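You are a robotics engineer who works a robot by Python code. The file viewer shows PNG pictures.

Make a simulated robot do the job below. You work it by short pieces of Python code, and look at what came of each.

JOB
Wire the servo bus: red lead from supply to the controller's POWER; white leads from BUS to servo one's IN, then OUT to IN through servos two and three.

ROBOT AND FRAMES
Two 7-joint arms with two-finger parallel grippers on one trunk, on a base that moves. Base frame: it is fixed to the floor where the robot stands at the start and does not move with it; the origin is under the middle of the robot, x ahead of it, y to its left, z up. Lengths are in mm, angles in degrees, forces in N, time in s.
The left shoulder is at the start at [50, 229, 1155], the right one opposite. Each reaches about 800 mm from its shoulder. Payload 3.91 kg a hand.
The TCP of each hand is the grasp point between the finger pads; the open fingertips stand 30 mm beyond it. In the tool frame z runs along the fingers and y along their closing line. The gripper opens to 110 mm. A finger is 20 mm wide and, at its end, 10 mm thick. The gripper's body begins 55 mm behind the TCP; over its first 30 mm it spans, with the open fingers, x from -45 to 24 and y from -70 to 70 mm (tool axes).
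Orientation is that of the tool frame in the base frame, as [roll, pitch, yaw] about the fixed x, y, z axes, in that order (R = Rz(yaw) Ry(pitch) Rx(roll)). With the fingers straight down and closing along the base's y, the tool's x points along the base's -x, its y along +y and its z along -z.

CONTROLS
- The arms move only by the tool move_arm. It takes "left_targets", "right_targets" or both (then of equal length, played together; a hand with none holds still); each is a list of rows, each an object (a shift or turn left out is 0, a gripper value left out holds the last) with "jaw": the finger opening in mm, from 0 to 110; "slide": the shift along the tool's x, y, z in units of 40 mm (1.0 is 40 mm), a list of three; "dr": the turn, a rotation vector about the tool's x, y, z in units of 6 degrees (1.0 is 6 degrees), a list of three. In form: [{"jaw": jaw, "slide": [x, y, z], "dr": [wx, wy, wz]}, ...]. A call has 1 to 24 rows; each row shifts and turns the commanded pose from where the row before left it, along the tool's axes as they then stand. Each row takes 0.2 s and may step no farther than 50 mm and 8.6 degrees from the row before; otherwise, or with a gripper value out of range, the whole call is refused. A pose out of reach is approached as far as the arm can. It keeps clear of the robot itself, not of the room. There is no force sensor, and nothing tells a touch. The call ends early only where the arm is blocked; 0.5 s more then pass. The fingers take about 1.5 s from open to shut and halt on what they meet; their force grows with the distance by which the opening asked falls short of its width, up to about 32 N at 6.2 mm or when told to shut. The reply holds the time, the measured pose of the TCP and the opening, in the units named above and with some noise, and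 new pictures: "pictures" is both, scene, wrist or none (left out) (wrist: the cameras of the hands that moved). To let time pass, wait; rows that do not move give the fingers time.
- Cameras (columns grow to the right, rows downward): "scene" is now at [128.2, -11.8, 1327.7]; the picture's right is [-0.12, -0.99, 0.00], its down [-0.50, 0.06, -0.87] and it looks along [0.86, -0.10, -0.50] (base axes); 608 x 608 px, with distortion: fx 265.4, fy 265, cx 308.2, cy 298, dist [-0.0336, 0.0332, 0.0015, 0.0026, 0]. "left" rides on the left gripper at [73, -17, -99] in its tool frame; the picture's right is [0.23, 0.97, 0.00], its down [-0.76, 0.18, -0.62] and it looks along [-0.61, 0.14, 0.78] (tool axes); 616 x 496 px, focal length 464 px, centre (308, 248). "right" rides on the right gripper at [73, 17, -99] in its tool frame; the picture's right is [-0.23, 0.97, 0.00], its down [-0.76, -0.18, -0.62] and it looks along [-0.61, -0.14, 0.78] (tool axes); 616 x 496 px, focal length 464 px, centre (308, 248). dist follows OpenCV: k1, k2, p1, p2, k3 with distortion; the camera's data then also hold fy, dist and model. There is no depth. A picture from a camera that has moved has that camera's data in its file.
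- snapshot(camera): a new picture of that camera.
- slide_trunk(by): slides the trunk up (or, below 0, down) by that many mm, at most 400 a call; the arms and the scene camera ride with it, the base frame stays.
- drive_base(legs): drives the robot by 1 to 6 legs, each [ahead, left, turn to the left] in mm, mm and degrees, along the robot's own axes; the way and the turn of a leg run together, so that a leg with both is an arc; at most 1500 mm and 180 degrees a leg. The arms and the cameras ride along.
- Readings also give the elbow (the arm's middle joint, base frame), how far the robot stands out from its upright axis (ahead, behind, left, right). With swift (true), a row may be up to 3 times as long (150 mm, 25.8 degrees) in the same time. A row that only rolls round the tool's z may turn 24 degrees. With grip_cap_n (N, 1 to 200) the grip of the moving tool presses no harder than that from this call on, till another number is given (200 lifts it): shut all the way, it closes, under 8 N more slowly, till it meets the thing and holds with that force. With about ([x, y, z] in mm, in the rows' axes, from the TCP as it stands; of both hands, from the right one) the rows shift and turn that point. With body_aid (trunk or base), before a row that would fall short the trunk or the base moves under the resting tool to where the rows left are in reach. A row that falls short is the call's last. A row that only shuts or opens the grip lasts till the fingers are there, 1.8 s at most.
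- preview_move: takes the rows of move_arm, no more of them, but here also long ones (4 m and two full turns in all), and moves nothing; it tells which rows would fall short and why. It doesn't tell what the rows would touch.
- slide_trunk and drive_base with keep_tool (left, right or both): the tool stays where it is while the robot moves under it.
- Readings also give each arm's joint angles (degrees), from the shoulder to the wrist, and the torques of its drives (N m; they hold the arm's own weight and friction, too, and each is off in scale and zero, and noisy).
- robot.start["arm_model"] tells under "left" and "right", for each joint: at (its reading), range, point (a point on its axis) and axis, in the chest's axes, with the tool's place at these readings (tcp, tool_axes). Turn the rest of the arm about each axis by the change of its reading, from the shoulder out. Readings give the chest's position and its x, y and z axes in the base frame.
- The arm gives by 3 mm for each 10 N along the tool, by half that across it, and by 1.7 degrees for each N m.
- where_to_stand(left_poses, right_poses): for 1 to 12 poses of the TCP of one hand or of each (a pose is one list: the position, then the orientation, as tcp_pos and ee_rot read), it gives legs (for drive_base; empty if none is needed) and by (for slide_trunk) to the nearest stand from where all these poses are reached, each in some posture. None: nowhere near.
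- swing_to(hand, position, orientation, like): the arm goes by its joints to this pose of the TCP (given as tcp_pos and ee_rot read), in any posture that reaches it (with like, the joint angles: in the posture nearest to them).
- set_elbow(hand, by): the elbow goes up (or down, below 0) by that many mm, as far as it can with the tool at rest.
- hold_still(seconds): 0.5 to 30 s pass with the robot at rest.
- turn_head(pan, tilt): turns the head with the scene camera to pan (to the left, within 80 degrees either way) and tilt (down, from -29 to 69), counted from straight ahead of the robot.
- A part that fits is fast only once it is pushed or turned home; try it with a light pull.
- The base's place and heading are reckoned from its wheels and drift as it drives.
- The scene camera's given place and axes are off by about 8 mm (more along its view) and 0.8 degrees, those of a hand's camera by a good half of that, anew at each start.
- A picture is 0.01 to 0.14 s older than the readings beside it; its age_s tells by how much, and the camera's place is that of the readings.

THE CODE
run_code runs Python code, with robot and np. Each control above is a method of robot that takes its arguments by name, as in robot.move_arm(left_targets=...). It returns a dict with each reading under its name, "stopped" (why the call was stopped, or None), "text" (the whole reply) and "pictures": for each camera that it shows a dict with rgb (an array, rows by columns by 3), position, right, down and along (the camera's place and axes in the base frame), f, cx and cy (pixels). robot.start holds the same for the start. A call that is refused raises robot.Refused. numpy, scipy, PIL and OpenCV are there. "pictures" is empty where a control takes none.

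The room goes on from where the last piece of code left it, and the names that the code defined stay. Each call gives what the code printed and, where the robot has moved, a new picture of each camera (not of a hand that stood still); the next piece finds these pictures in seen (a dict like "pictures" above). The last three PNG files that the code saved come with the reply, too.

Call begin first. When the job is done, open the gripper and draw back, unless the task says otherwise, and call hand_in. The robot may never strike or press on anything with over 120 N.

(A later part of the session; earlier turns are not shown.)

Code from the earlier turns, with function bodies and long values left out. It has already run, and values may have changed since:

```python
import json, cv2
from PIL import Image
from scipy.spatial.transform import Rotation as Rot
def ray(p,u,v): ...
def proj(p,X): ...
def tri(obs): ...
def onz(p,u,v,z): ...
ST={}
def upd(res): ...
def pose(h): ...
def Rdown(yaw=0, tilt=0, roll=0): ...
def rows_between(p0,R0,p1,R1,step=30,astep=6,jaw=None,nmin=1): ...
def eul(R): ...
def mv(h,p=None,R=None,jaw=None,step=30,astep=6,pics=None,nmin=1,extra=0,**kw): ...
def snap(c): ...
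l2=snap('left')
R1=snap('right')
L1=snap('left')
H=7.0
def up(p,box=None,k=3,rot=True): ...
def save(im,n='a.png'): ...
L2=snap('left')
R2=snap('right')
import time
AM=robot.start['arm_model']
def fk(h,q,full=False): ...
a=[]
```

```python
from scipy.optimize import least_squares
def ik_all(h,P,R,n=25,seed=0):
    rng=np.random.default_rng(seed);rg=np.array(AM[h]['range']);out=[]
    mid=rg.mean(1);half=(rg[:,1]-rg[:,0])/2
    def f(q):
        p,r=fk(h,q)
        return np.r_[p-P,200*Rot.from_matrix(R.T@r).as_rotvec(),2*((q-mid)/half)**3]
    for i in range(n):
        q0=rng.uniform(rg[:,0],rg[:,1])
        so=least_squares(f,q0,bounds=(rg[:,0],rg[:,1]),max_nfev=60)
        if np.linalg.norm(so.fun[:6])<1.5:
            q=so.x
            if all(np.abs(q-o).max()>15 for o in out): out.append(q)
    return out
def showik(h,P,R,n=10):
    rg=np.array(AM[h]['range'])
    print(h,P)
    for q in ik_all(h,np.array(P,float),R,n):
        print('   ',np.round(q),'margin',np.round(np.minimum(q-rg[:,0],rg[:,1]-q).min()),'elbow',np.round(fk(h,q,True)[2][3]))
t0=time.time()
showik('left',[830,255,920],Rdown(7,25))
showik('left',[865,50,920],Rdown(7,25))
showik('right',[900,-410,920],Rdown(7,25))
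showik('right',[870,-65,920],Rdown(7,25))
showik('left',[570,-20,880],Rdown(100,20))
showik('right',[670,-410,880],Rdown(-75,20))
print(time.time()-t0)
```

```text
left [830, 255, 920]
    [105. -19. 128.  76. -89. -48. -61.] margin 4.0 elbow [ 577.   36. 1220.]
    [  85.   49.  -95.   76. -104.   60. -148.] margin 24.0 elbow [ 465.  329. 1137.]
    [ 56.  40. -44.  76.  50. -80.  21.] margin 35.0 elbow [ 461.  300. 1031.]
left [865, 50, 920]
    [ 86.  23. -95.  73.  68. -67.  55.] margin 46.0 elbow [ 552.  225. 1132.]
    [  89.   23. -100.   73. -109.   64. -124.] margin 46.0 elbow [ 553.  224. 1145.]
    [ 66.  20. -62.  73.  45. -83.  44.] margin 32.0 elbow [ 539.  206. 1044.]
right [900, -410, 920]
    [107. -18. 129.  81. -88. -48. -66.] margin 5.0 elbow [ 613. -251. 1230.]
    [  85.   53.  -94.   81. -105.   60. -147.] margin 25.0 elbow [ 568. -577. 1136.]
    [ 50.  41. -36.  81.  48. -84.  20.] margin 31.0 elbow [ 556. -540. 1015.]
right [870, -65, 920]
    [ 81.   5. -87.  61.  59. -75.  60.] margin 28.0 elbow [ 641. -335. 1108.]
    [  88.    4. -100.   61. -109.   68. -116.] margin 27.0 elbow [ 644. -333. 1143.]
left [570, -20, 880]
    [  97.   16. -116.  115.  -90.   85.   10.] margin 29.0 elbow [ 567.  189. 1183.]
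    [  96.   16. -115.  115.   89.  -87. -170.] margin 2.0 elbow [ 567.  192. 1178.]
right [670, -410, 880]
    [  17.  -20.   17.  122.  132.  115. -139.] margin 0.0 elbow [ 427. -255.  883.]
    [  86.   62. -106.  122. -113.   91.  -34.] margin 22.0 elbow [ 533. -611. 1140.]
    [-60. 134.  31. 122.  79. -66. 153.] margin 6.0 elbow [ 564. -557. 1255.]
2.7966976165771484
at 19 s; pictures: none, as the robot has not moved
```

```python
mv('right',[700,-420,1120],Rdown(7,20))
mv('left',[660,120,1100],Rdown(7,20))
showik('right',[700,-420,1120],Rdown(7,20),20)
showik('left',[660,120,1100],Rdown(7,20),20)
```

```text
right at [ 696.5 -421.3 1119.5] err [-3.5 -1.3 -0.5] aerr 0.14 w 110.0 q [-12.0, 114.4, 29.9, 121.4, -74.6, 75.8, -137.3]
left at [ 659.9  119.6 1098. ] err [-0.1 -0.4 -2. ] aerr 0.44 w 109.9 q [131.2, 53.7, -113.9, 119.9, 97.4, -78.0, 62.6]
right [700, -420, 1120]
    [ 161.  -23.  141.  121. -126.  -51.  -62.] margin 0.0 elbow [ 432. -245. 1424.]
    [ -12.  115.   29.  121.  -74.   75. -138.] margin 23.0 elbow [ 419. -637. 1289.]
    [ 113.   76.  -87.  121.  -86.   95. -134.] margin 20.0 elbow [ 462. -650. 1194.]
    [-12. 115.  29. 121. 106. -75.  42.] margin 23.0 elbow [ 419. -636. 1290.]
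    [113.  76. -86. 121.  94. -96.  46.] margin 19.0 elbow [ 462. -650. 1194.]
    [161. -23. 141. 121.  54.  51. 118.] margin 0.0 elbow [ 432. -245. 1424.]
left [660, 120, 1100]
    [ -36.  132.   50.  119.  -76.   69. -120.] margin 15.0 elbow [ 386.  323. 1324.]
    [ 116.   56.  -96.  119.  -87.   87. -117.] margin 25.0 elbow [ 417.  351. 1238.]
    [115.  56. -94. 119.  92. -88.  63.] margin 25.0 elbow [ 418.  351. 1234.]
    [-36. 131.  51. 120. 104. -69.  60.] margin 16.0 elbow [ 386.  324. 1322.]
at 23 s; pictures: scene, right, left
```

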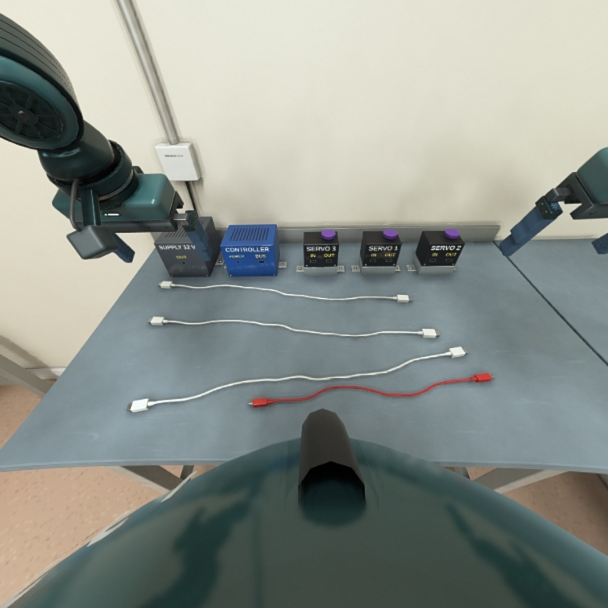

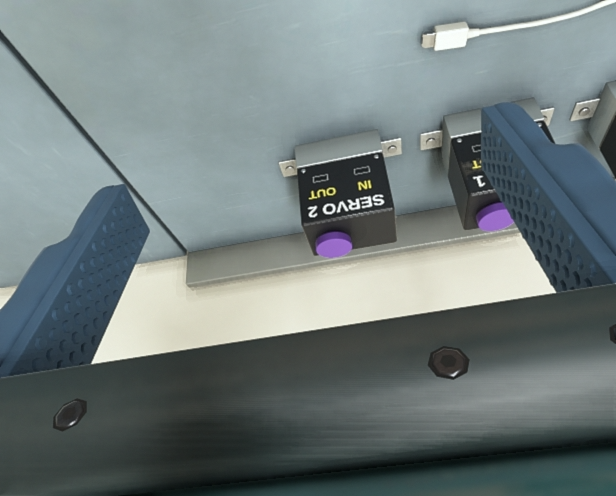

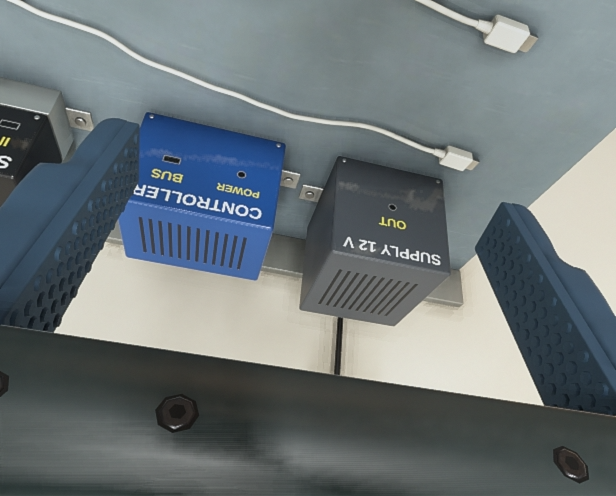

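```python
try:
    res=upd(robot.swing_to(hand='right',position=[700,-420,1120],orientation=list(map(float,eul(Rdown(7,20)))),like=[113,76,-86,121,94,-96,46]))
    print(res['text'])
except robot.Refused as e: print('refused',e)
```

```text
t: 27.2
left_tcp_pos: [660.1, 119.2, 1097.5]
left_ee_rot: [-180.0, 20.3, -172.8]
left_gripper_width: 109.9
left_joint angles: [131.3, 53.5, -114.8, 120.1, 97.1, -77.2, 62.8]
left_joint torques: [9.14, -2.71, 4.49, -2.9, -0.49, 0.32, -0.03]
left_elbow: [401.0, 339.9, 1283.8]
right_tcp_pos: [700.2, -419.4, 1119.6]
right_ee_rot: [179.9, 20.0, -173.2]
right_gripper_width: 110.0
right_joint angles: [105.5, 75.6, -78.4, 121.1, 92.8, -97.0, 46.2]
right_joint torques: [5.85, -3.18, 6.39, -1.35, -0.21, 0.19, -0.06]
right_elbow: [467.9, -649.2, 1187.7]
trunk travel left (down, up): [-374.0, 129.0]
robot x, y, heading: [256.7, -149.8, 7.3]
stands out: [456.0, 295.0, 535.0, 589.0]
chest position: [258.4, -149.2, 1157.8]
chest axes: [[0.9915, 0.1303, 0.0], [-0.1303, 0.9915, 0.0], [0.0, -0.0001, 1.0]]
head pan, tilt: [0.0, 44.9]
at 27 s; pictures: scene
```

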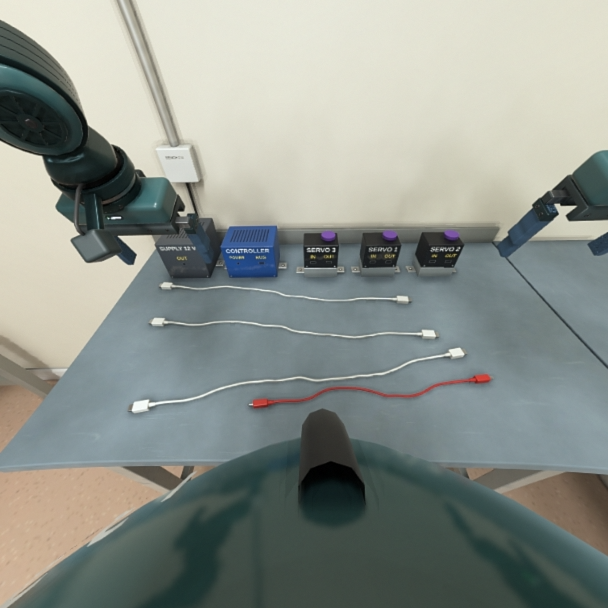

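```python
CAM0={'left':(np.array([73,-17,-99.]),),'right':(np.array([73,17,-99.]),)}
def cam_in_tool(p):
    Rc=np.array([p['right'],p['down'],p['along']]).T
    return p['R'].T@(np.array(p['position'])-p['tcp']),p['R'].T@Rc
np.set_printoptions(precision=3)
for p in (L1,L2,l2,R1,R2): print(cam_in_tool(p)[0],cam_in_tool(p)[1].ravel())
np.set_printoptions(precision=1)
FW=np.array([np.cos(np.radians(6.5)),np.sin(np.radians(6.5)),0]);LF=np.array([-FW[1],FW[0],0]);UP=np.array([0,0,1.])
def handpts(h,w=110):
    pts=[]
    for sy in(-1,1):
        for x in(-10,10):
            for y in (w/2,w/2+10): pts.append([x,sy*y,30])
        for x in(-45,24):
            for z in(-55,-85): pts.append([x,sy*70,z])
    c=CAM0[h][0]
    for dx in(-22,22):
        for dy in(-22,22):
            for dz in (-22,18): pts.append(c+[dx,dy,dz])
    return np.array(pts,float)
def clear(h,P,R,w=110):
    X=handpts(h,w)@R.T+P
    face=(X-np.array([870,262,0]))@FW
    dev=np.maximum(-face,X[:,2]-965)
    return round(X[:,2].min()-848),round(dev.min())
def viewpose(h,T,d,yaw,tilt,roll):
    R=Rdown(yaw,tilt,roll);c=CAM0[h][0];v=np.array([0,0,15.])-c;v/=np.linalg.norm(v)
    return np.array(T,float)-R@(c+v*d),R
VL=[([880,200,898],260,7,20,0),([872,262,898],240,35,10,0),([880,190,898],290,40,35,10),([888,120,898],250,7,50,0),([888,120,898],250,-25,30,-10),([896,58,898],260,-35,5,0),([896,58,898],240,7,0,18),([896,58,898],230,7,20,-18),([912,-85,893],260,-25,25,0),([912,-85,893],240,7,25,0),([890,90,898],300,30,15,0),([890,90,898],220,7,20,0)]
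VR=[([945,-390,893],250,7,20,0),([945,-390,893],240,-25,10,0),([940,-320,893],290,-25,35,-10),([928,-235,893],250,7,50,0),([928,-235,893],250,40,30,10),([928,-235,893],260,45,5,0),([912,-85,893],240,7,15,18),([912,-85,893],230,7,25,-15),([896,58,898],290,45,25,0),([912,-85,893],250,30,25,0),([928,-235,893],300,-20,15,0),([928,-235,893],220,7,20,0)]
for h,V in(('left',VL),('right',VR)):
    for v in V:
        P,R=viewpose(h,*v);s_=ik_all(h,P,R,4)
        print(h,P,clear(h,P,R),len(s_))
```

```text
[  75.267  -17.603 -101.232] [ 0.226 -0.763 -0.606  0.974  0.176  0.141 -0.001 -0.622  0.783]
[ 73.336 -18.387 -99.457] [ 0.227 -0.762 -0.606  0.974  0.176  0.143 -0.002 -0.623  0.782]
[ 73.191 -17.217 -99.5  ] [ 0.227 -0.761 -0.608  0.974  0.177  0.142 -0.001 -0.624  0.781]
[ 72.642  16.796 -98.6  ] [-0.225 -0.763 -0.606  0.974 -0.176 -0.139 -0.    -0.622  0.783]
[ 73.036  18.316 -99.595] [-0.228 -0.76  -0.608  0.974 -0.178 -0.143  0.    -0.625  0.781]
left [780.1 172.2 986.5] (107, 79) 0
left [820.3 210.  988.4] (109, 11) 2
left [785.4  70.1 963.9] (75, 51) 1
left [767.4  90.9 922.1] (47, 91) 0
left [789.4 163.  964.3] (74, 40) 3
left [ 824.8   89.1 1010. ] (131, 16) 1
left [846.3   7.9 990.6] (94, 42) 1
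left [816.4  59.  968.6] (70, 54) 0
left [805.9 -52.5 972.2] (93, 47) 0
left [ 821.1 -109.2  961.6] (82, 68) 1
left [ 793.    10.5 1021.9] (142, 63) 1
left [820.8  71.  962.4] (83, 50) 1
right [ 849.3 -387.5  975.5] (96, 74) 1
right [ 885.  -347.8  983.4] (104, 7) 2
right [ 817.6 -228.7  958.9] (70, 54) 1
right [ 804.  -236.   917.1] (42, 92) 0
right [ 843.9 -302.1  959.3] (69, 37) 3
right [ 863.3 -278.  1005. ] (126, 18) 2
right [ 834.4 -108.2  976.6] (79, 52) 1
right [824.5 -67.9 951.1] (56, 60) 1
right [787.  -24.  993.2] (114, 57) 1
right [ 817.  -123.5  966.9] (88, 50) 1
right [ 818.6 -173.5 1016.9] (137, 56) 1
right [ 856.2 -233.3  957.4] (78, 50) 1
at 27 s; pictures: none, as the robot has not moved
```

```python
x=robot.snapshot(camera='left');print(x.keys());print(x['text'])
np.set_printoptions(precision=2)
for i in range(4):
    res=upd(robot.hold_still(seconds=0.5))
    for h in('left','right'):
        p=snap(h);print(h,ST['t'],p['tcp'],ST[h+'_ee_rot'],p['position'],cam_in_tool(p)[0],ST['chest position'])
np.set_printoptions(precision=1)
```

```text
dict_keys(['stopped', 'text', 'taken', 'pictures'])
taken
left 27.7 [ 660.2  119.2 1097.5] [-180.0, 20.3, -172.8] [ 558.8   89.5 1166.1] [  74.04  -16.76 -100.53] [258.4, -149.2, 1157.8]
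right 27.7 [ 700.5 -419.2 1119.6] [179.9, 20.0, -173.2] [ 596.5 -415.2 1187.7] [ 73.3   16.46 -99.12] [258.4, -149.2, 1157.8]
left 28.2 [ 660.1  119.2 1097.5] [-180.0, 20.3, -172.8] [ 558.8   89.5 1166. ] [  73.99  -16.77 -100.4 ] [258.4, -149.2, 1157.8]
right 28.2 [ 700.5 -419.1 1119.5] [179.8, 19.9, -173.2] [ 596.5 -415.2 1187.6] [ 73.49  16.53 -98.97] [258.4, -149.2, 1157.8]
left 28.7 [ 659.7  120.  1096.4] [-180.0, 20.3, -172.8] [ 558.8   89.5 1166. ] [  73.33  -17.61 -101.33] [258.4, -149.2, 1157.8]
right 28.7 [ 700.6 -419.1 1119.6] [179.9, 19.9, -173.1] [ 596.5 -415.2 1187.6] [ 73.59  16.55 -98.93] [258.4, -149.2, 1157.8]
left 29.2 [ 659.7  120.  1096.5] [-180.0, 20.3, -172.8] [ 558.8   89.5 1166. ] [  73.36  -17.61 -101.24] [258.4, -149.2, 1157.8]
right 29.2 [ 700.5 -419.2 1119.6] [179.9, 19.9, -173.1] [ 596.5 -415.2 1187.6] [ 73.48  16.64 -98.89] [258.4, -149.2, 1157.8]
at 29 s; pictures: scene
```

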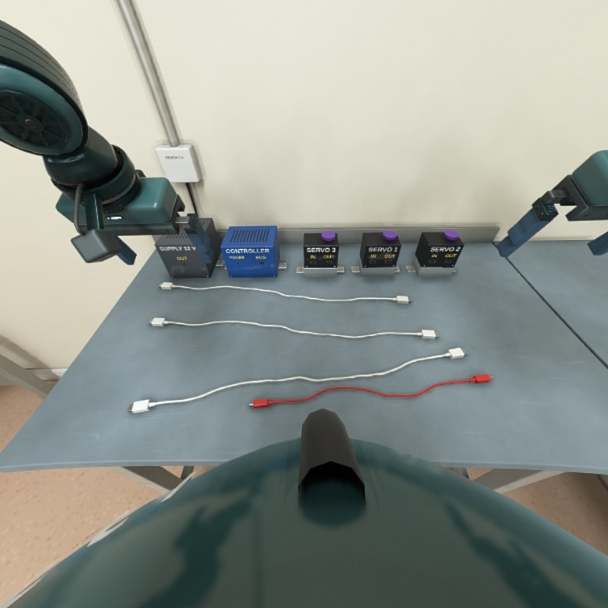

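```python
def pathclear(h,P,R,w=110):
    p0,R0=pose(h);rv=Rot.from_matrix(R0.T@R).as_rotvec()
    c=np.array([clear(h,p0+(P-p0)*t,R0@Rot.from_rotvec(rv*t).as_matrix(),w) for t in np.linspace(0,1,15)])
    return c.min(0)
def canreach(h,P,R,verbose=True):
    p0,R0=pose(h);rows=rows_between(p0,R0,np.array(P,float),R,40,8)
    if len(rows)>24: rows=rows_between(p0,R0,np.array(P,float),R,80,16)
    t=robot.preview_move(**{h+'_targets':rows})['text']
    ok='every row is in reach' in t
    if not ok and verbose: print(t[:260])
    return ok
VIEWS=[]
def doviews(h,V):
    for v in V:
        P,R=viewpose(h,*v);c=pathclear(h,P,R)
        if c[0]<35 or c[1]<25: print('skip',v,c);continue
        if not canreach(h,P,R): continue
        res=mv(h,P,R)
        if res['stopped']: break
        upd(robot.hold_still(seconds=0.5))
        p=snap(h);p['hand']=h;VIEWS.append(p)
VL=[([880,200,898],260,7,20,0),([872,262,898],270,30,15,0),([880,190,898],290,40,35,10),([888,120,898],260,7,50,0),([888,120,898],250,-25,30,-10),([896,58,898],290,-35,10,0),([896,58,898],250,7,3,18),([896,58,898],230,7,20,-18),([912,-85,893],260,-25,25,0),([912,-85,893],240,7,25,0),([890,90,898],300,30,15,0),([890,90,898],220,7,20,0),([872,255,898],220,7,20,0)]
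doviews('left',VL)
mv('left',[660,200,1080],Rdown(7,20))
def sheet(ps,n=4,k=0.5):
    ims=[cv2.resize(p['rgb'],None,fx=k,fy=k,interpolation=cv2.INTER_AREA)[::-1,::-1] for p in ps]
    while len(ims)%n: ims.append(ims[0]*0)
    return np.vstack([np.hstack(ims[i:i+n]) for i in range(0,len(ims),n)])
save(sheet(VIEWS))
```

```text
left at [779.4 172.5 989.2] err [-0.7  0.3  2.7] aerr 0.22 w 109.9 q [112.0, 45.2, -119.4, 93.9, 89.8, -62.0, 48.1]
left at [ 793.1  194.9 1002. ] err [ 0.9 -1.8  0.2] aerr 0.10 w 109.9 q [112.2, 40.2, -119.9, 83.9, 95.1, -70.3, 63.5]
left at [786.   71.1 962.5] err [ 0.6  1.  -1.4] aerr 0.43 w 109.9 q [111.1, 15.2, -126.8, 90.8, 78.2, -77.6, 105.3]
left at [757.7  87.2 924. ] err [-0.1 -1.3  0.6] aerr 0.30 w 109.9 q [100.0, 41.5, -124.4, 116.9, 26.3, -60.5, 103.5]
left at [788.  162.9 963.9] err [-1.4 -0.1 -0.4] aerr 0.09 w 109.9 q [103.6, 52.4, -115.5, 89.6, 109.6, -45.5, -1.0]
left at [ 799.5  103.6 1026.5] err [1.1 0.6 1.6] aerr 0.31 w 109.9 q [112.9, 32.0, -116.9, 78.4, 112.2, -70.6, -2.4]
left at [834.4   3.2 993.7] err [-1.3 -0.7 -1.3] aerr 0.51 w 109.9 q [105.5, -2.2, -123.3, 47.8, 109.7, -87.7, 42.5]
left at [815.3  59.4 967.4] err [-1.1  0.4 -1.2] aerr 0.36 w 109.9 q [105.9, 34.5, -117.6, 87.9, 99.6, -46.1, 53.2]
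left at [807.1 -51.9 974.6] err [1.2 0.6 2.4] aerr 0.21 w 109.9 q [108.3, 18.4, -117.8, 87.8, 93.5, -48.8, 37.5]
left at [ 821.5 -111.2  959.1] err [ 0.4 -2.  -2.5] aerr 0.40 w 109.9 q [107.1, 0.0, -120.3, 74.9, 90.2, -58.5, 76.4]
left at [ 790.9   10.5 1023.7] err [-2.1  0.   1.8] aerr 0.10 w 109.9 q [116.3, 16.5, -120.0, 82.9, 103.4, -70.9, 82.7]
left at [822.3  73.8 962.8] err [1.5 2.8 0.4] aerr 0.26 w 109.9 q [109.3, 25.8, -123.2, 84.0, 93.4, -56.6, 57.0]
left at [803.6 233.7 962.4] err [ 0.8 -2.3 -0. ] aerr 0.30 w 109.9 q [108.1, 46.7, -121.1, 83.1, 93.2, -57.5, 35.0]
left at [ 659.6  201.7 1079.5] err [-0.4  1.7 -0.5] aerr 0.55 w 109.9 q [132.2, 66.2, -119.7, 118.3, 93.3, -77.3, 48.6]
at 59 s; pictures: scene, left, a.png
```

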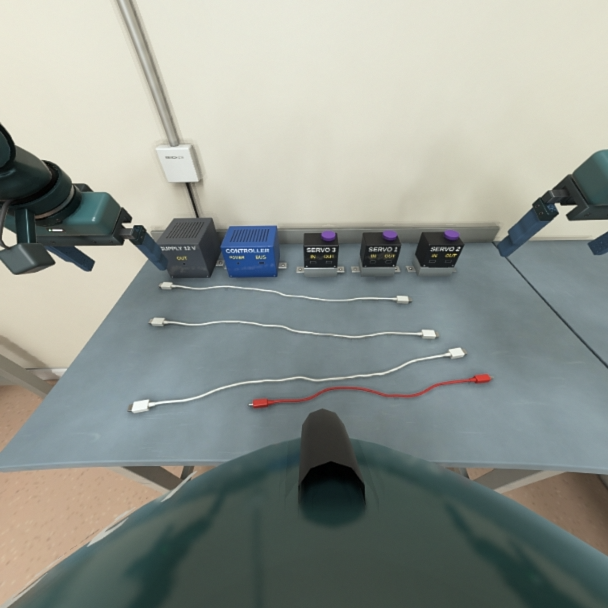

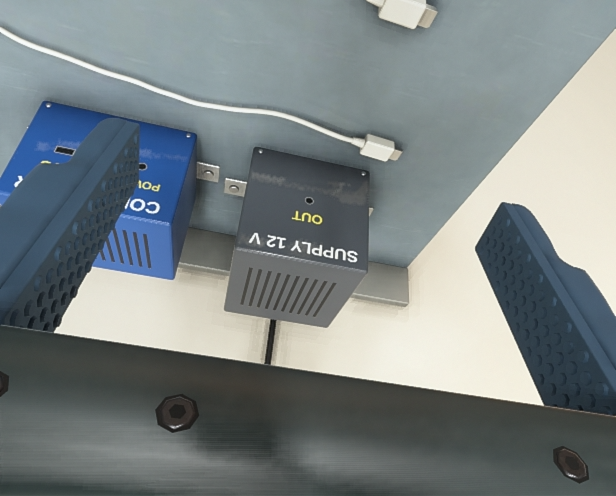

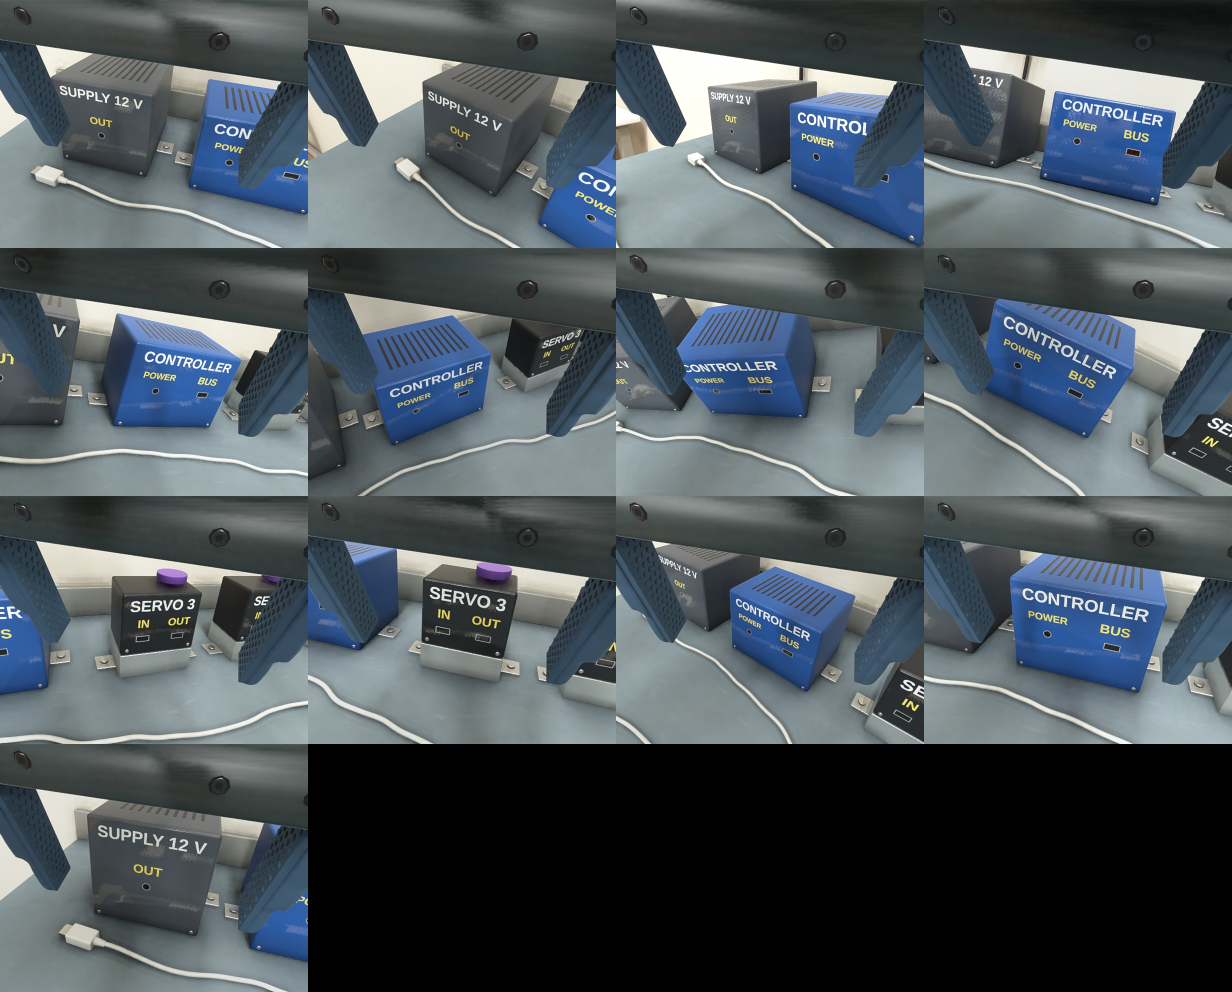

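```python
n0=len(VIEWS)
VR=[([945,-390,893],250,7,20,0),([945,-390,893],270,-22,15,0),([940,-340,893],290,-25,35,-10),([945,-390,893],230,25,25,0),([928,-235,893],260,7,50,0),([928,-235,893],250,40,30,10),([928,-235,893],290,45,10,0),([912,-85,893],240,7,15,18),([912,-85,893],230,7,25,-15),([896,70,898],290,45,30,0),([912,-85,893],250,30,25,0),([928,-235,893],300,-20,15,0),([928,-235,893],220,7,20,0)]
doviews('right',VR)
mv('right',[720,-420,1080],Rdown(7,20))
save(sheet(VIEWS[n0:]))
```

```text
right at [ 848.9 -388.   975.3] err [-0.4 -0.5 -0.2] aerr 0.32 w 110.0 q [88.4, 56.5, -88.4, 93.3, 76.8, -74.3, 38.5]
right at [ 859.4 -334.6  997.8] err [2.6 1.8 1. ] aerr 0.27 w 110.0 q [90.8, 42.5, -87.9, 84.5, 75.9, -88.1, 71.5]
right at [ 817.9 -251.3  961.2] err [ 0.3 -2.6  2.3] aerr 0.27 w 110.0 q [89.6, 28.4, -97.0, 95.8, 55.9, -98.1, 96.6]
right at [ 858.9 -415.   951.5] err [-4.4  0.3 -4.8] aerr 0.27 w 110.0 q [86.6, 62.0, -91.6, 90.9, 82.9, -60.7, 13.1]
right at [ 796.3 -232.2  919.9] err [2.3 3.7 1.5] aerr 0.20 w 110.0 q [76.5, 44.1, -95.8, 116.6, 23.8, -72.6, 87.2]
right at [ 842.8 -304.6  960.5] err [-1.1 -2.5  1.2] aerr 0.34 w 110.0 q [87.7, 54.6, -92.8, 91.7, 96.4, -55.0, 4.6]
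right at [ 839.2 -295.  1020. ] err [-0.5  1.3  0.1] aerr 0.40 w 110.0 q [100.6, 42.0, -96.9, 83.2, 96.8, -81.2, 3.4]
right at [ 832.4 -109.   977.5] err [-2.  -0.8  0.9] aerr 0.53 w 110.0 q [93.3, 22.6, -96.0, 79.1, 90.9, -62.9, 59.8]
right at [826.  -69.6 949.2] err [ 1.5 -1.7 -1.9] aerr 0.53 w 110.0 q [98.5, -1.0, -111.0, 68.8, 76.3, -78.6, 70.7]
right at [781.  -15.9 981.6] err [-0.5  1.6  0.6] aerr 0.33 w 110.0 q [98.0, 11.1, -102.6, 85.6, 78.4, -56.5, 43.2]
right at [ 817.2 -124.7  967.3] err [ 0.2 -1.2  0.4] aerr 0.63 w 110.0 q [98.9, 24.1, -105.1, 90.4, 79.5, -60.2, 48.4]
right at [ 820.4 -172.3 1015.8] err [ 1.8  1.2 -1.1] aerr 0.35 w 110.0 q [104.8, 20.3, -104.1, 81.4, 90.3, -82.7, 88.1]
right at [ 856.3 -233.5  957.4] err [ 0.1 -0.2 -0. ] aerr 0.52 w 110.0 q [99.5, 32.6, -107.6, 86.5, 81.6, -66.4, 58.0]
right at [ 717.  -418.3 1081.6] err [-3.   1.7  1.6] aerr 0.41 w 110.0 q [121.1, 75.0, -103.6, 120.6, 90.7, -86.4, 45.9]
at 91 s; pictures: scene, right, a.png
```

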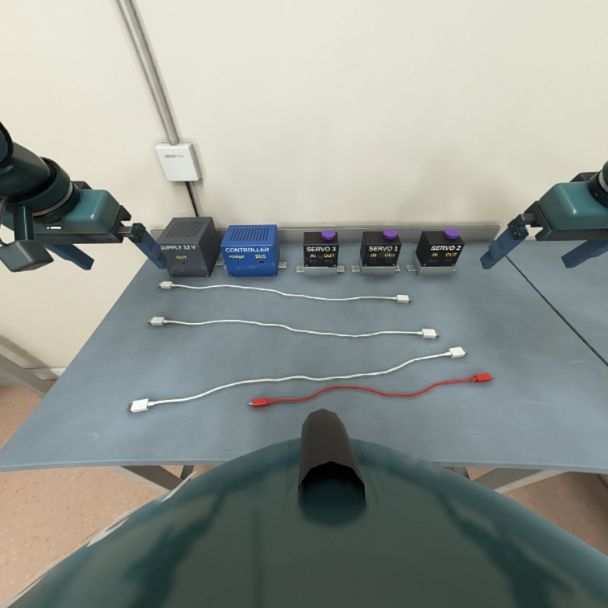

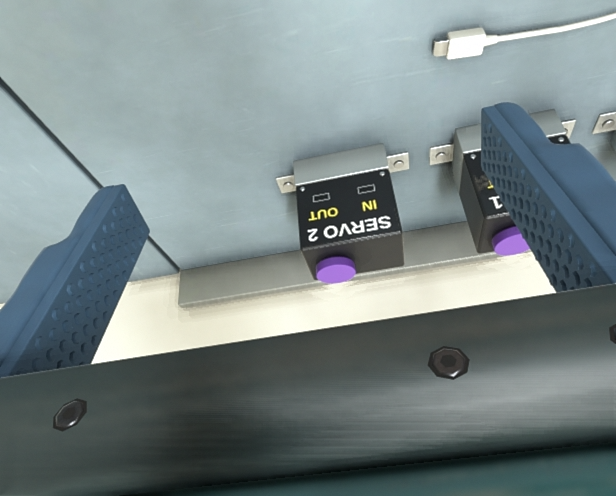

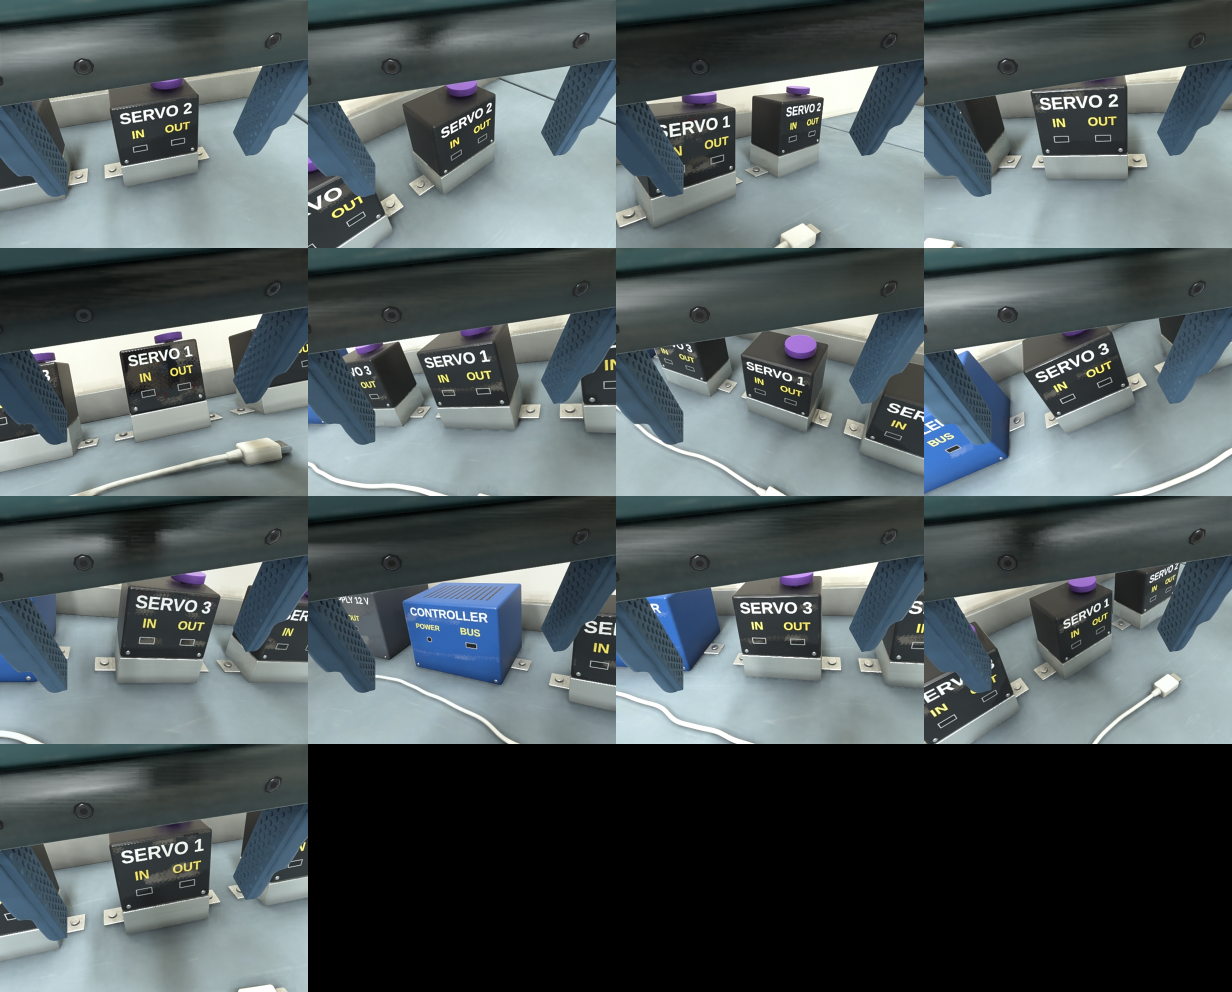

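```python
def sh(i,x,y,base=0):
    return (base+i,615.5-2*(x-308*(i%4))-1,495.5-2*(y-248*(i//4))-1)
OB={'sup':[sh(0,101,135),sh(1,459,145),sh(2,731,131),sh(12,146,887)],
'pow':[sh(0,229,162),sh(2,816,157),sh(3,1077,141),sh(4,155,391),sh(5,416,411),sh(7,1018,365),sh(11,1047,634),sh(9,429,639,13)],
'bus':[sh(3,1133,152),sh(4,202,395),sh(5,463,393),sh(6,765,391),sh(7,1075,393),sh(10,787,653),sh(11,1112,647),sh(9,471,645,13)],
's3i':[sh(8,142,638),sh(9,442,630),sh(7,1068,399,13),sh(8,147,640,13),sh(10,759,640,13)],
's3o':[sh(8,177,635),sh(9,483,638),sh(7,1104,383,13),sh(8,187,642,13),sh(10,797,641,13)],
's1i':[sh(4,148,394,13),sh(5,448,393,13),sh(6,759,394,13),sh(11,1076,648,13),sh(12,144,891,13)],
's1o':[sh(4,184,386,13),sh(5,484,392,13),sh(6,790,401,13),sh(11,1101,635,13),sh(12,187,883,13)],
's2i':[sh(0,140,147,13),sh(1,456,155,13),sh(2,793,139,13),sh(3,1061,138,13)],
's2o':[sh(0,178,142,13),sh(1,482,138,13),sh(2,812,133,13),sh(3,1103,138,13)]}
def orth(p):
    Rc=np.array([p['right'],p['down'],p['along']],float).T
    U,_,Vt=np.linalg.svd(Rc);return U@Vt
for p in VIEWS: p['Rc0']=orth(p);p['c0']=np.array(p['position'],float)
names=list(OB)
def camfix(p,x):
    return p['c0']+p['Rc0']@x[:3], p['Rc0']@Rot.from_rotvec(np.radians(x[3:6])).as_matrix()
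def pj(c,Rc,X,f=463.7):
    Y=(np.atleast_2d(X)-c)@Rc
    return np.c_[308+f*Y[:,0]/Y[:,2],248+f*Y[:,1]/Y[:,2]]
X0=np.array([tri([(VIEWS[i],u,v) for i,u,v in OB[n]])[0] for n in names])
def fres(x):
    r=[]
    for k,n in enumerate(names):
        for i,u,v in OB[n]:
            p=VIEWS[i];c,Rc=camfix(p,x[:6] if p['hand']=='left' else x[6:12])
            r+=list(pj(c,Rc,x[12+3*k:15+3*k])[0]-[u,v])
    return np.r_[r,x[0:3]/4,x[3:6]/.5,x[6:9]/4,x[9:12]/.5]
x0=np.r_[np.zeros(12),X0.ravel()]
print('rms0',np.sqrt(np.mean(fres(x0)**2)))
so=least_squares(fres,x0);print('rms',np.sqrt(np.mean(so.fun**2)))
np.set_printoptions(precision=2)
print(so.x[:6],so.x[6:12])
SK={n:so.x[12+3*k:15+3*k] for k,n in enumerate(names)}
for n in names: print(n,SK[n],X0[names.index(n)])
CAL={'left':so.x[:6].copy(),'right':so.x[6:12].copy()}
```

```text
rms0 3.646361660083073
rms 1.3895273683640428
[-1.99 -0.79  4.52  0.4  -0.23 -0.34] [ 2.82 -3.55 -2.5  -1.53  0.34 -0.43]
sup [868.21 255.39 899.72] [865.2  257.75 903.68]
pow [880.83 114.95 902.24] [883.67 118.21 901.37]
bus [887.71  55.78 902.08] [889.84  58.06 901.44]
s3i [901.65 -73.07 902.19] [901.43 -74.01 901.46]
s3o [ 905.82 -112.4   902.49] [ 905.2  -113.45  901.73]
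s1i [ 920.32 -220.54  899.33] [ 920.08 -224.38  895.24]
s1o [ 925.5  -261.17  899.56] [ 924.66 -264.72  895.49]
s2i [ 936.96 -370.66  902.13] [ 935.6  -374.61  898.34]
s2o [ 941.67 -410.9   901.61] [ 939.61 -414.51  897.96]
at 91 s; pictures: none, as the robot has not moved
```

```python
def yawof(a,b): d=a-b; return np.degrees(np.arctan2(d[1],d[0]))-90
DEV={'sup':dict(O=SK['sup'].copy(),yaw=6.5,ext=(-60,60,-55,60)),
     'con':dict(O=(SK['pow']+SK['bus'])/2,yaw=6.5,ext=(-70,70,-55,50)),
     's3':dict(O=(SK['s3i']+SK['s3o'])/2,yaw=6.5,ext=(-46,46,-25,55)),
     's1':dict(O=(SK['s1i']+SK['s1o'])/2,yaw=6.5,ext=(-46,46,-25,55)),
     's2':dict(O=(SK['s2i']+SK['s2o'])/2,yaw=6.5,ext=(-46,46,-25,55))}
def axes(yaw):
    a=np.radians(yaw);return np.array([np.cos(a),np.sin(a),0]),np.array([np.sin(a),-np.cos(a),0])
def facept(d,a,b):
    f,r_=axes(d['yaw']);return d['O']+np.multiply.outer(a,r_)+np.multiply.outer(b,UP)
K_=4
def rect(p,c,Rc,d,mask=None,ext=None,K=K_):
    a0,a1,b0,b1=ext or d['ext']
    A,B=np.meshgrid(np.arange(a0*K,a1*K)/K,b1-np.arange((b1-b0)*K)/K)
    X=facept(d,A,B).reshape(-1,3);uv=pj(c,Rc,X).astype(np.float32)
    uv[((X-c)@Rc)[:,2]<10]=-100
    uv=uv.reshape(A.shape+(2,))
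    im=cv2.remap(p['rgb'],uv[...,0],uv[...,1],cv2.INTER_CUBIC)
    m=cv2.remap(np.ones(p['rgb'].shape[:2],np.uint8) if mask is None else mask,uv[...,0],uv[...,1],cv2.INTER_NEAREST)
    return im,m
REFV={'sup':12,'con':11,'s3':9,'s1':25,'s2':16}
ims=[]
for n,i in REFV.items():
    p=VIEWS[i];c,Rc=camfix(p,CAL[p['hand']]);im,_=rect(p,c,Rc,DEV[n]);ims.append(cv2.copyMakeBorder(im,0,460-im.shape[0],0,0,0))
a=np.hstack(ims[:2]);b=np.hstack(ims[2:]);a=cv2.copyMakeBorder(a,0,0,0,b.shape[1]-a.shape[1],0)
save(np.vstack([a,b]))
MASK={}
for h in('left','right'):
    m=np.ones((496,616),np.uint8)
    polys={'left':[[(0,200),(40,158),(68,158),(98,114),(145,117),(145,190),(58,332),(616,410),(616,496),(0,496)],[(500,196),(525,200),(556,252),(590,265),(616,298),(616,420),(540,405),(469,250)]],
           'right':[[(0,290),(42,245),(66,236),(100,180),(128,180),(155,232),(100,358),(616,278),(616,496),(0,496)],[(476,104),(498,97),(522,102),(556,140),(588,140),(616,170),(616,290),(550,296),(476,170)]]}[h]
    for po in polys: cv2.fillPoly(m,[np.array(po,np.int32)],0)
    MASK[h]=m
save(np.hstack([VIEWS[0]['rgb']*MASK['left'][...,None],VIEWS[13]['rgb']*MASK['right'][...,None]]),'b.png')
```

```text
at 91 s; pictures: a.png, b.png
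```

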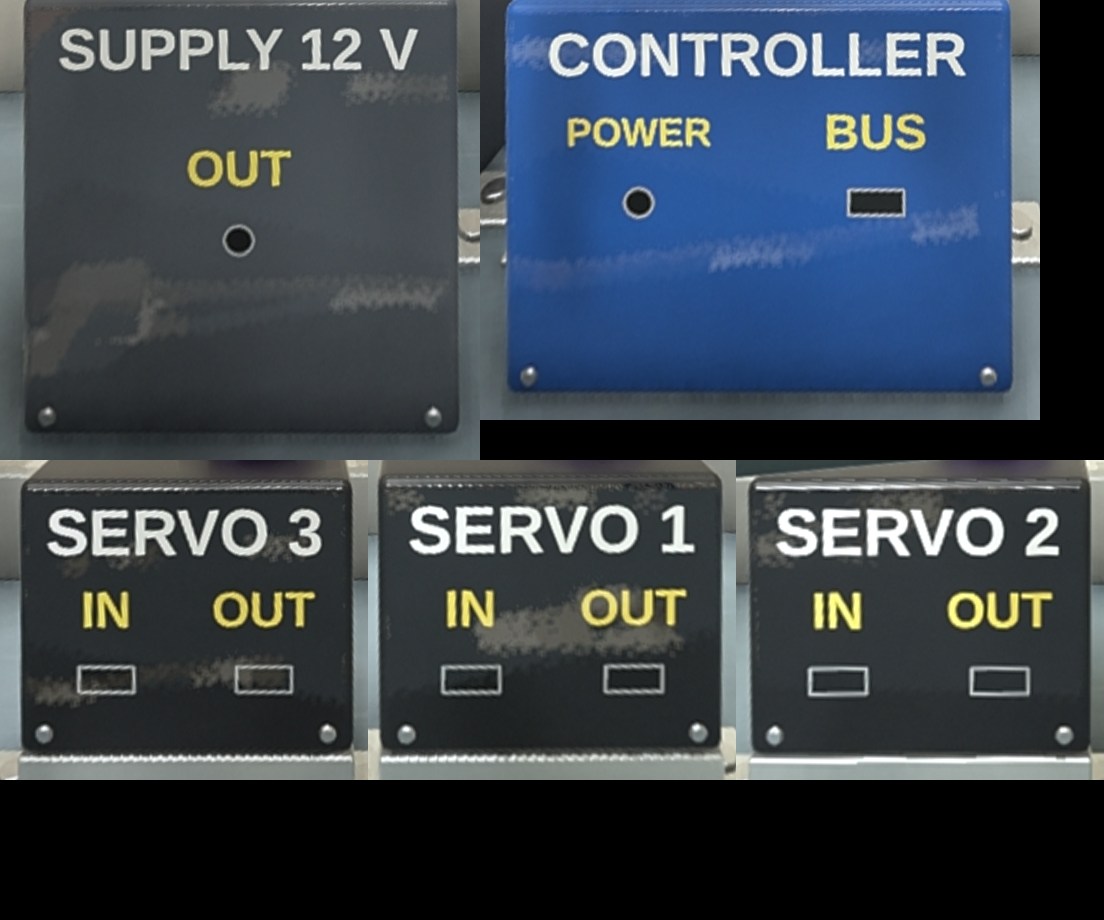

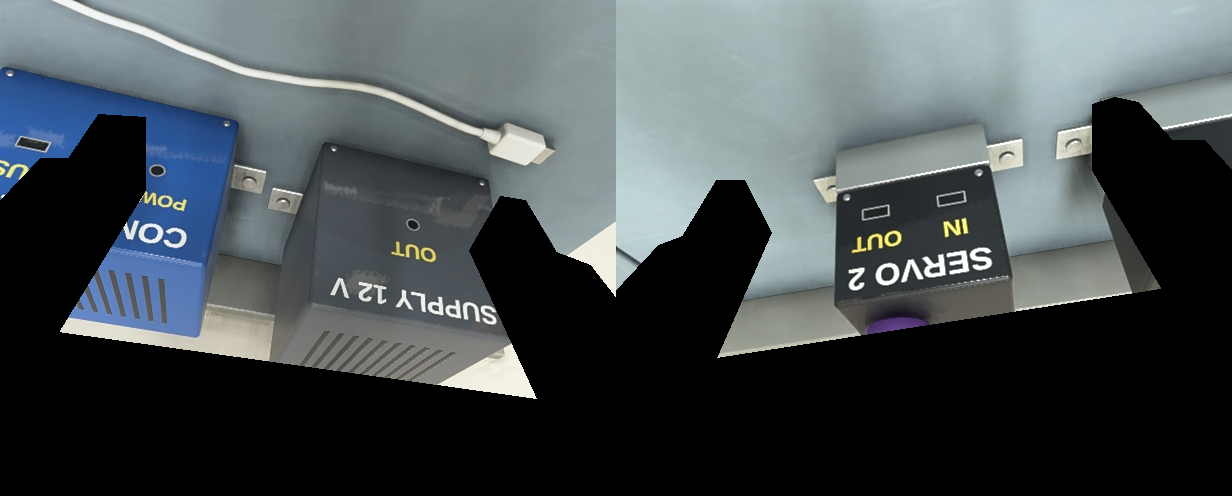

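```python
PAT={'sup':{'sup':(238,240,24,24),'t1':(238,168,58,26),'t2':(115,50,62,28),'t3':(228,50,58,28),'t4':(360,50,64,28),'k1':(47,416,14,14),'k2':(433,416,14,14)},
'con':{'pow':(158,202,24,24),'bus':(396,202,38,24),'t1':(158,133,76,22),'t2':(396,132,56,25),'t3':(135,55,70,28),'t4':(275,55,70,28),'t5':(420,55,70,28),'k1':(49,376,14,14),'k2':(508,376,14,14)}}
for n in('s1','s2','s3'):
    PAT[n]={n+'i':(104,220,38,22),n+'o':(264,220,38,22),'t1':(104,150,32,26),'t2':(264,150,58,26),'t3':(88,72,48,30),'t4':(185,72,56,30),'t5':(305,72,26,30),'k1':(41,274,14,14),'k2':(329,274,14,14)}
import copy
def gray(im):
    g=im[...,0].astype(np.float32)*.6+im[...,1].astype(np.float32)*.4
    return cv2.GaussianBlur(g,(0,0),1.0)
TPL={};FEAT={}
for n,i in REFV.items():
    p=VIEWS[i];c,Rc=camfix(p,CAL[p['hand']]);im,_=rect(p,c,Rc,DEV[n]);g=gray(im);a0,a1,b0,b1=DEV[n]['ext']
    for k,(x,y,w,hh) in PAT[n].items():
        TPL[n,k]=g[y-hh:y+hh+1,x-w:x+w+1].copy();FEAT[n,k]=facept(DEV[n],a0+x/4,b1-y/4)
def subpix(r):
    y,x=np.unravel_index(np.argmax(r),r.shape)
    if y in(0,r.shape[0]-1) or x in(0,r.shape[1]-1): return None
    dx=(r[y,x-1]-r[y,x+1])/(2*(r[y,x-1]-2*r[y,x]+r[y,x+1]));dy=(r[y-1,x]-r[y+1,x])/(2*(r[y-1,x]-2*r[y,x]+r[y+1,x]))
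    return x+dx,y+dy,r[y,x]
def match(p,c,Rc,mask=None,S=16,thr=0.8,devs=None):
    out={}
    for (n,k),T in TPL.items():
        if devs and n not in devs: continue
        X=FEAT[n,k];f,r_=axes(DEV[n]['yaw']);v=X-c
        if v@f/np.linalg.norm(v)<0.35 or (v@Rc)[2]<30: continue
        hh,w=T.shape[0]//2,T.shape[1]//2
        A,B=np.meshgrid(np.arange(-w-S,w+S+1)/4,-np.arange(-hh-S,hh+S+1)/4)
        uv=pj(c,Rc,(X+np.multiply.outer(A,r_)+np.multiply.outer(B,UP)).reshape(-1,3)).astype(np.float32).reshape(A.shape+(2,))
        m=cv2.remap(np.ones((496,616),np.uint8) if mask is None else mask,uv[...,0],uv[...,1],cv2.INTER_NEAREST)
        if m[S:-S,S:-S].mean()<0.995: continue
        g=gray(cv2.remap(p['rgb'],uv[...,0],uv[...,1],cv2.INTER_CUBIC))
        s_=subpix(cv2.matchTemplate(g,T,cv2.TM_CCOEFF_NORMED))
        if s_ is None or s_[2]<thr: continue
        out[n,k]=pj(c,Rc,X+(s_[0]-S)/4*r_-(s_[1]-S)/4*UP)[0]
    return out
def matchall():
    for p in VIEWS:
        c,Rc=p.get('fit') or camfix(p,CAL[p['hand']]);p['m']=match(p,c,Rc,MASK[p['hand']])
    print([len(p['m']) for p in VIEWS])
matchall()
FK=list(FEAT)
def BA(sp,sa,src='cam',show=True):
    nv=len(VIEWS);nf=len(FK)
    idx=[np.array([FK.index(k) for k in p['m']]) for p in VIEWS];uvs=[np.array(list(p['m'].values())) for p in VIEWS]
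    F0=np.array([FEAT[k] for k in FK])
    def cam(x,i):
        p=VIEWS[i];xx=x[:6] if p['hand']=='left' else x[6:12]
        if src=='cam': c,Rc=camfix(p,xx)
        else:
            ct,Rt=NOM[p['hand']];c,Rc=camfix({'c0':p['tcp']+p['R']@ct,'Rc0':p['R']@Rt},xx)
        e=x[12+3*nf+6*i:18+3*nf+6*i]
        return c+e[:3],Rot.from_rotvec(np.radians(e[3:])).as_matrix()@Rc
    def f(x):
        F=x[12:12+3*nf].reshape(-1,3);r=[]
        for i in range(nv): r.append(((pj(*cam(x,i),F[idx[i]])-uvs[i])/0.25).ravel())
        e=x[12+3*nf:].reshape(-1,6)
        return np.concatenate(r+[(e[:,:3]/sp).ravel(),(e[:,3:]/sa).ravel(),x[0:3]/4,x[3:6]/.5,x[6:9]/4,x[9:12]/.5,((F-F0)/5).ravel()])
    x0=np.r_[CAL['left'],CAL['right'],F0.ravel(),np.zeros(6*nv)]
    so=least_squares(f,x0,loss='soft_l1',f_scale=2,max_nfev=25)
    n=sum(2*len(i) for i in idx);e=so.x[12+3*nf:].reshape(-1,6)
    print(src,'px rms',0.25*np.sqrt(np.mean(so.fun[:n]**2)),'pose dev',e.std(0),'cost',so.cost);print(so.x[:6],so.x[6:12])
    return so,[cam(so.x,i) for i in range(nv)]
def nomR(s_):
    Rc=np.array([[0.227*s_,-0.761,-0.607],[0.974,0.177*s_,0.142*s_],[0,-0.624,0.782]]);U,_,Vt=np.linalg.svd(Rc);return U@Vt
NOM={'left':(np.array([73,-17,-99.]),nomR(1)),'right':(np.array([73,17,-99.]),nomR(-1))}
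t0=time.time()
so1,cams1=BA(0.7,0.1,'cam');so2,cams2=BA(0.7,0.1,'tcp');print(time.time()-t0)
print(so1.x[12+3*len(FK):].reshape(-1,6))
```

```text
[9, 9, 12, 10, 11, 16, 10, 12, 10, 10, 12, 10, 8, 9, 11, 14, 9, 9, 12, 17, 12, 12, 13, 10, 9, 10]
cam px rms 0.049557943861429844 pose dev [0.58 0.46 0.43 0.04 0.04 0.03] cost 38.83067952043535
[-3.53 -2.87  3.78 -0.02  0.03 -0.29] [ 2.38  1.35 -0.33 -0.28  0.18 -0.2 ]
tcp px rms 0.051775469307185205 pose dev [0.4  0.42 0.49 0.04 0.04 0.05] cost 39.118522298304114
[-4.   -2.26  2.43  0.13 -0.1  -0.24] [ 2.24  1.52  0.37 -0.27  0.19 -0.11]
9.37125849723816
[[ 0.77  0.21  0.19 -0.02 -0.02  0.01]
 [-0.21  0.14 -0.63 -0.03  0.02  0.01]
 [-0.89 -0.41 -0.31  0.05  0.08  0.04]
 [ 0.62 -0.13 -0.64  0.02  0.06 -0.03]
 [-0.48  1.16 -0.29  0.04  0.05  0.04]
 [-0.29  0.1  -0.09  0.02  0.02 -0.  ]
 [-0.24  0.44 -0.98 -0.01  0.01  0.02]
 [ 0.03 -0.21  0.69 -0.04 -0.03  0.02]
 [-0.16  0.31  0.19  0.01  0.    0.03]
 [-0.01 -0.19  0.04  0.02  0.01 -0.  ]
 [ 2.13  0.56  0.26  0.03 -0.11 -0.01]
 [ 0.34 -0.22  0.62 -0.01 -0.04 -0.05]
 [-0.11 -0.4   0.57 -0.03 -0.05 -0.01]
 [ 0.24  0.14  0.24 -0.01 -0.02  0.02]
 [-0.15  0.03 -0.8   0.02  0.04 -0.05]
 [ 0.4  -0.32  0.35 -0.05 -0.05  0.05]
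 [-0.33  0.01 -0.51  0.03  0.06  0.  ]
 [ 0.26 -0.88  0.28  0.01 -0.02 -0.07]
 [ 0.02  0.38 -0.19 -0.03 -0.02  0.06]
 [-0.71  1.09  0.03  0.01  0.03  0.  ]
 [ 0.09  0.52  0.11  0.   -0.04  0.02]
 [-0.16  0.09 -0.04  0.16  0.05  0.  ]
 [ 0.02 -0.39  0.19 -0.01 -0.   -0.01]
 [-0.49 -0.4   0.4  -0.01  0.01 -0.03]
 [-0.71 -0.2   0.18 -0.05  0.02 -0.  ]
 [ 0.37 -0.29  0.08 -0.07 -0.04  0.  ]]
at 91 s; pictures: none, as the robot has not moved
```

```python
def avgpose(p):
    ct,Rt=NOM[p['hand']]
    c1=np.array(p['position'],float);R1_=orth(p);c2=p['tcp']+p['R']@ct;R2_=p['R']@Rt
    p['c0']=(c1+c2)/2;p['Rc0']=R1_@Rot.from_rotvec(Rot.from_matrix(R1_.T@R2_).as_rotvec()/2).as_matrix()
for p in VIEWS: avgpose(p)
def takeBA(so,cams):
    CAL['left']=so.x[:6].copy();CAL['right']=so.x[6:12].copy()
    F=so.x[12:12+3*len(FK)].reshape(-1,3)
    for k,X in zip(FK,F): FEAT[k]=X.copy()
    for p,c in zip(VIEWS,cams): p['fit']=c
    for n in DEV:
        X=np.array([FEAT[k] for k in FK if k[0]==n and k[1][0]!='k'])
        f,r_=axes(6.5);A=np.c_[np.ones(len(X)),(X-X.mean(0))@r_,X[:,2]-X[:,2].mean()]
        co=np.linalg.lstsq(A,(X-X.mean(0))@f,rcond=None)[0]
        DEV[n]['yaw']=6.5+np.degrees(co[1])
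        f,r_=axes(DEV[n]['yaw']);DEV[n]['O']=DEV[n]['O']+f*((X.mean(0)-DEV[n]['O'])@f)
        print(n,'yaw %.2f lean %.2f'%(DEV[n]['yaw'],np.degrees(co[2])),'off',(X-X.mean(0))@f)
so,cams=BA(0.4,0.05);takeBA(so,cams)
# new templates about the refined points
for n,i in REFV.items():
    p=VIEWS[i];c,Rc=p['fit'];f,r_=axes(DEV[n]['yaw'])
    for k,(x,y,w,hh) in PAT[n].items():
        A,B=np.meshgrid(np.arange(-w-4,w+5)/4,-np.arange(-hh-4,hh+5)/4)
        uv=pj(c,Rc,(FEAT[n,k]+np.multiply.outer(A,r_)+np.multiply.outer(B,UP)).reshape(-1,3)).astype(np.float32).reshape(A.shape+(2,))
        TPL[n,k]=gray(cv2.remap(p['rgb'],uv[...,0],uv[...,1],cv2.INTER_CUBIC))[4:-4,4:-4].copy()
matchall();so,cams=BA(0.4,0.05);takeBA(so,cams)
SDEV={'sup':'sup','pow':'con','bus':'con','s3i':'s3','s3o':'s3','s1i':'s1','s1o':'s1','s2i':'s2','s2o':'s2'}
ims=[]
for sname,n in SDEV.items():
    acc=[];d=dict(O=FEAT[n,sname],yaw=DEV[n]['yaw'])
    for p in VIEWS:
        if (n,sname) in p['m']: acc.append(rect(p,*p['fit'],d,ext=(-12,12,-8,8),K=12)[0].astype(np.float32))
    im=np.mean(acc,0);g=im[...,0]
    g=cv2.GaussianBlur(g,(0,0),2)-cv2.GaussianBlur(g,(0,0),10)
    s_=subpix(cv2.matchTemplate(g,g[::-1,::-1][24:-24,24:-24].copy(),cv2.TM_CCOEFF_NORMED))
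    cx=(g.shape[1]-1)/2+(s_[0]-24)/2;cy=(g.shape[0]-1)/2+(s_[1]-24)/2
    SK[sname]=facept(d,-12+cx/12,8-cy/12);print(sname,SK[sname],len(acc),round(float(s_[2]),2))
    im=im.astype(np.uint8);cv2.drawMarker(im,(int(round(cx)),int(round(cy))),(255,0,0),0,14);ims.append(im)
save(np.vstack([np.hstack(ims[i:i+3]) for i in(0,3,6)]))
```

```text
cam px rms 0.05584858413152568 pose dev [0.4  0.27 0.31 0.02 0.02 0.02] cost 50.11517092941739
[-3.92 -2.7   3.18  0.05 -0.03 -0.26] [ 2.17  1.37  0.08 -0.28  0.19 -0.15]
sup yaw 6.38 lean 0.35 off [-0.31  0.1   0.06  0.09  0.06]
con yaw 6.34 lean 0.56 off [-0.26 -0.29  0.09  0.11  0.11  0.11  0.12]
s3 yaw 6.45 lean 0.55 off [-0.31 -0.23  0.12  0.07  0.13  0.09  0.12]
s1 yaw 6.32 lean 0.53 off [-0.24 -0.28  0.1   0.1   0.1   0.1   0.12]
s2 yaw 6.40 lean 0.52 off [-0.26 -0.27  0.09  0.14  0.12  0.08  0.1 ]
[9, 9, 12, 10, 11, 16, 10, 12, 10, 9, 16, 10, 8, 9, 11, 14, 9, 9, 12, 17, 12, 12, 13, 10, 17, 10]
cam px rms 0.055397601801982756 pose dev [0.4  0.28 0.3  0.02 0.02 0.02] cost 46.2787927603959
[-4.07 -2.73  3.2   0.04 -0.03 -0.25] [ 1.99  1.41  0.08 -0.27  0.19 -0.14]
sup yaw 6.37 lean 0.32 off [-0.28  0.08  0.07  0.06  0.07]
con yaw 6.33 lean 0.56 off [-0.26 -0.29  0.1   0.12  0.11  0.11  0.12]
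s3 yaw 6.43 lean 0.55 off [-0.3  -0.23  0.12  0.07  0.13  0.09  0.12]
s1 yaw 6.32 lean 0.51 off [-0.25 -0.26  0.11  0.1   0.09  0.1   0.11]
s2 yaw 6.37 lean 0.50 off [-0.27 -0.26  0.11  0.14  0.11  0.08  0.09]
sup [867.01 253.82 901.04] 5 0.99
pow [882.45 114.67 901.04] 10 0.99
bus [889.04  55.   901.04] 10 0.99
s3i [903.36 -74.12 901.01] 11 0.99
s3o [ 907.9  -113.8   900.98] 5 0.98
s1i [ 920.26 -223.05  900.79] 6 0.99
s1o [ 924.65 -262.84  900.79] 7 0.99
s2i [ 936.84 -372.16  900.77] 6 0.99
s2o [ 941.28 -411.93  900.73] 4 0.98
at 91 s; pictures: a.png
```

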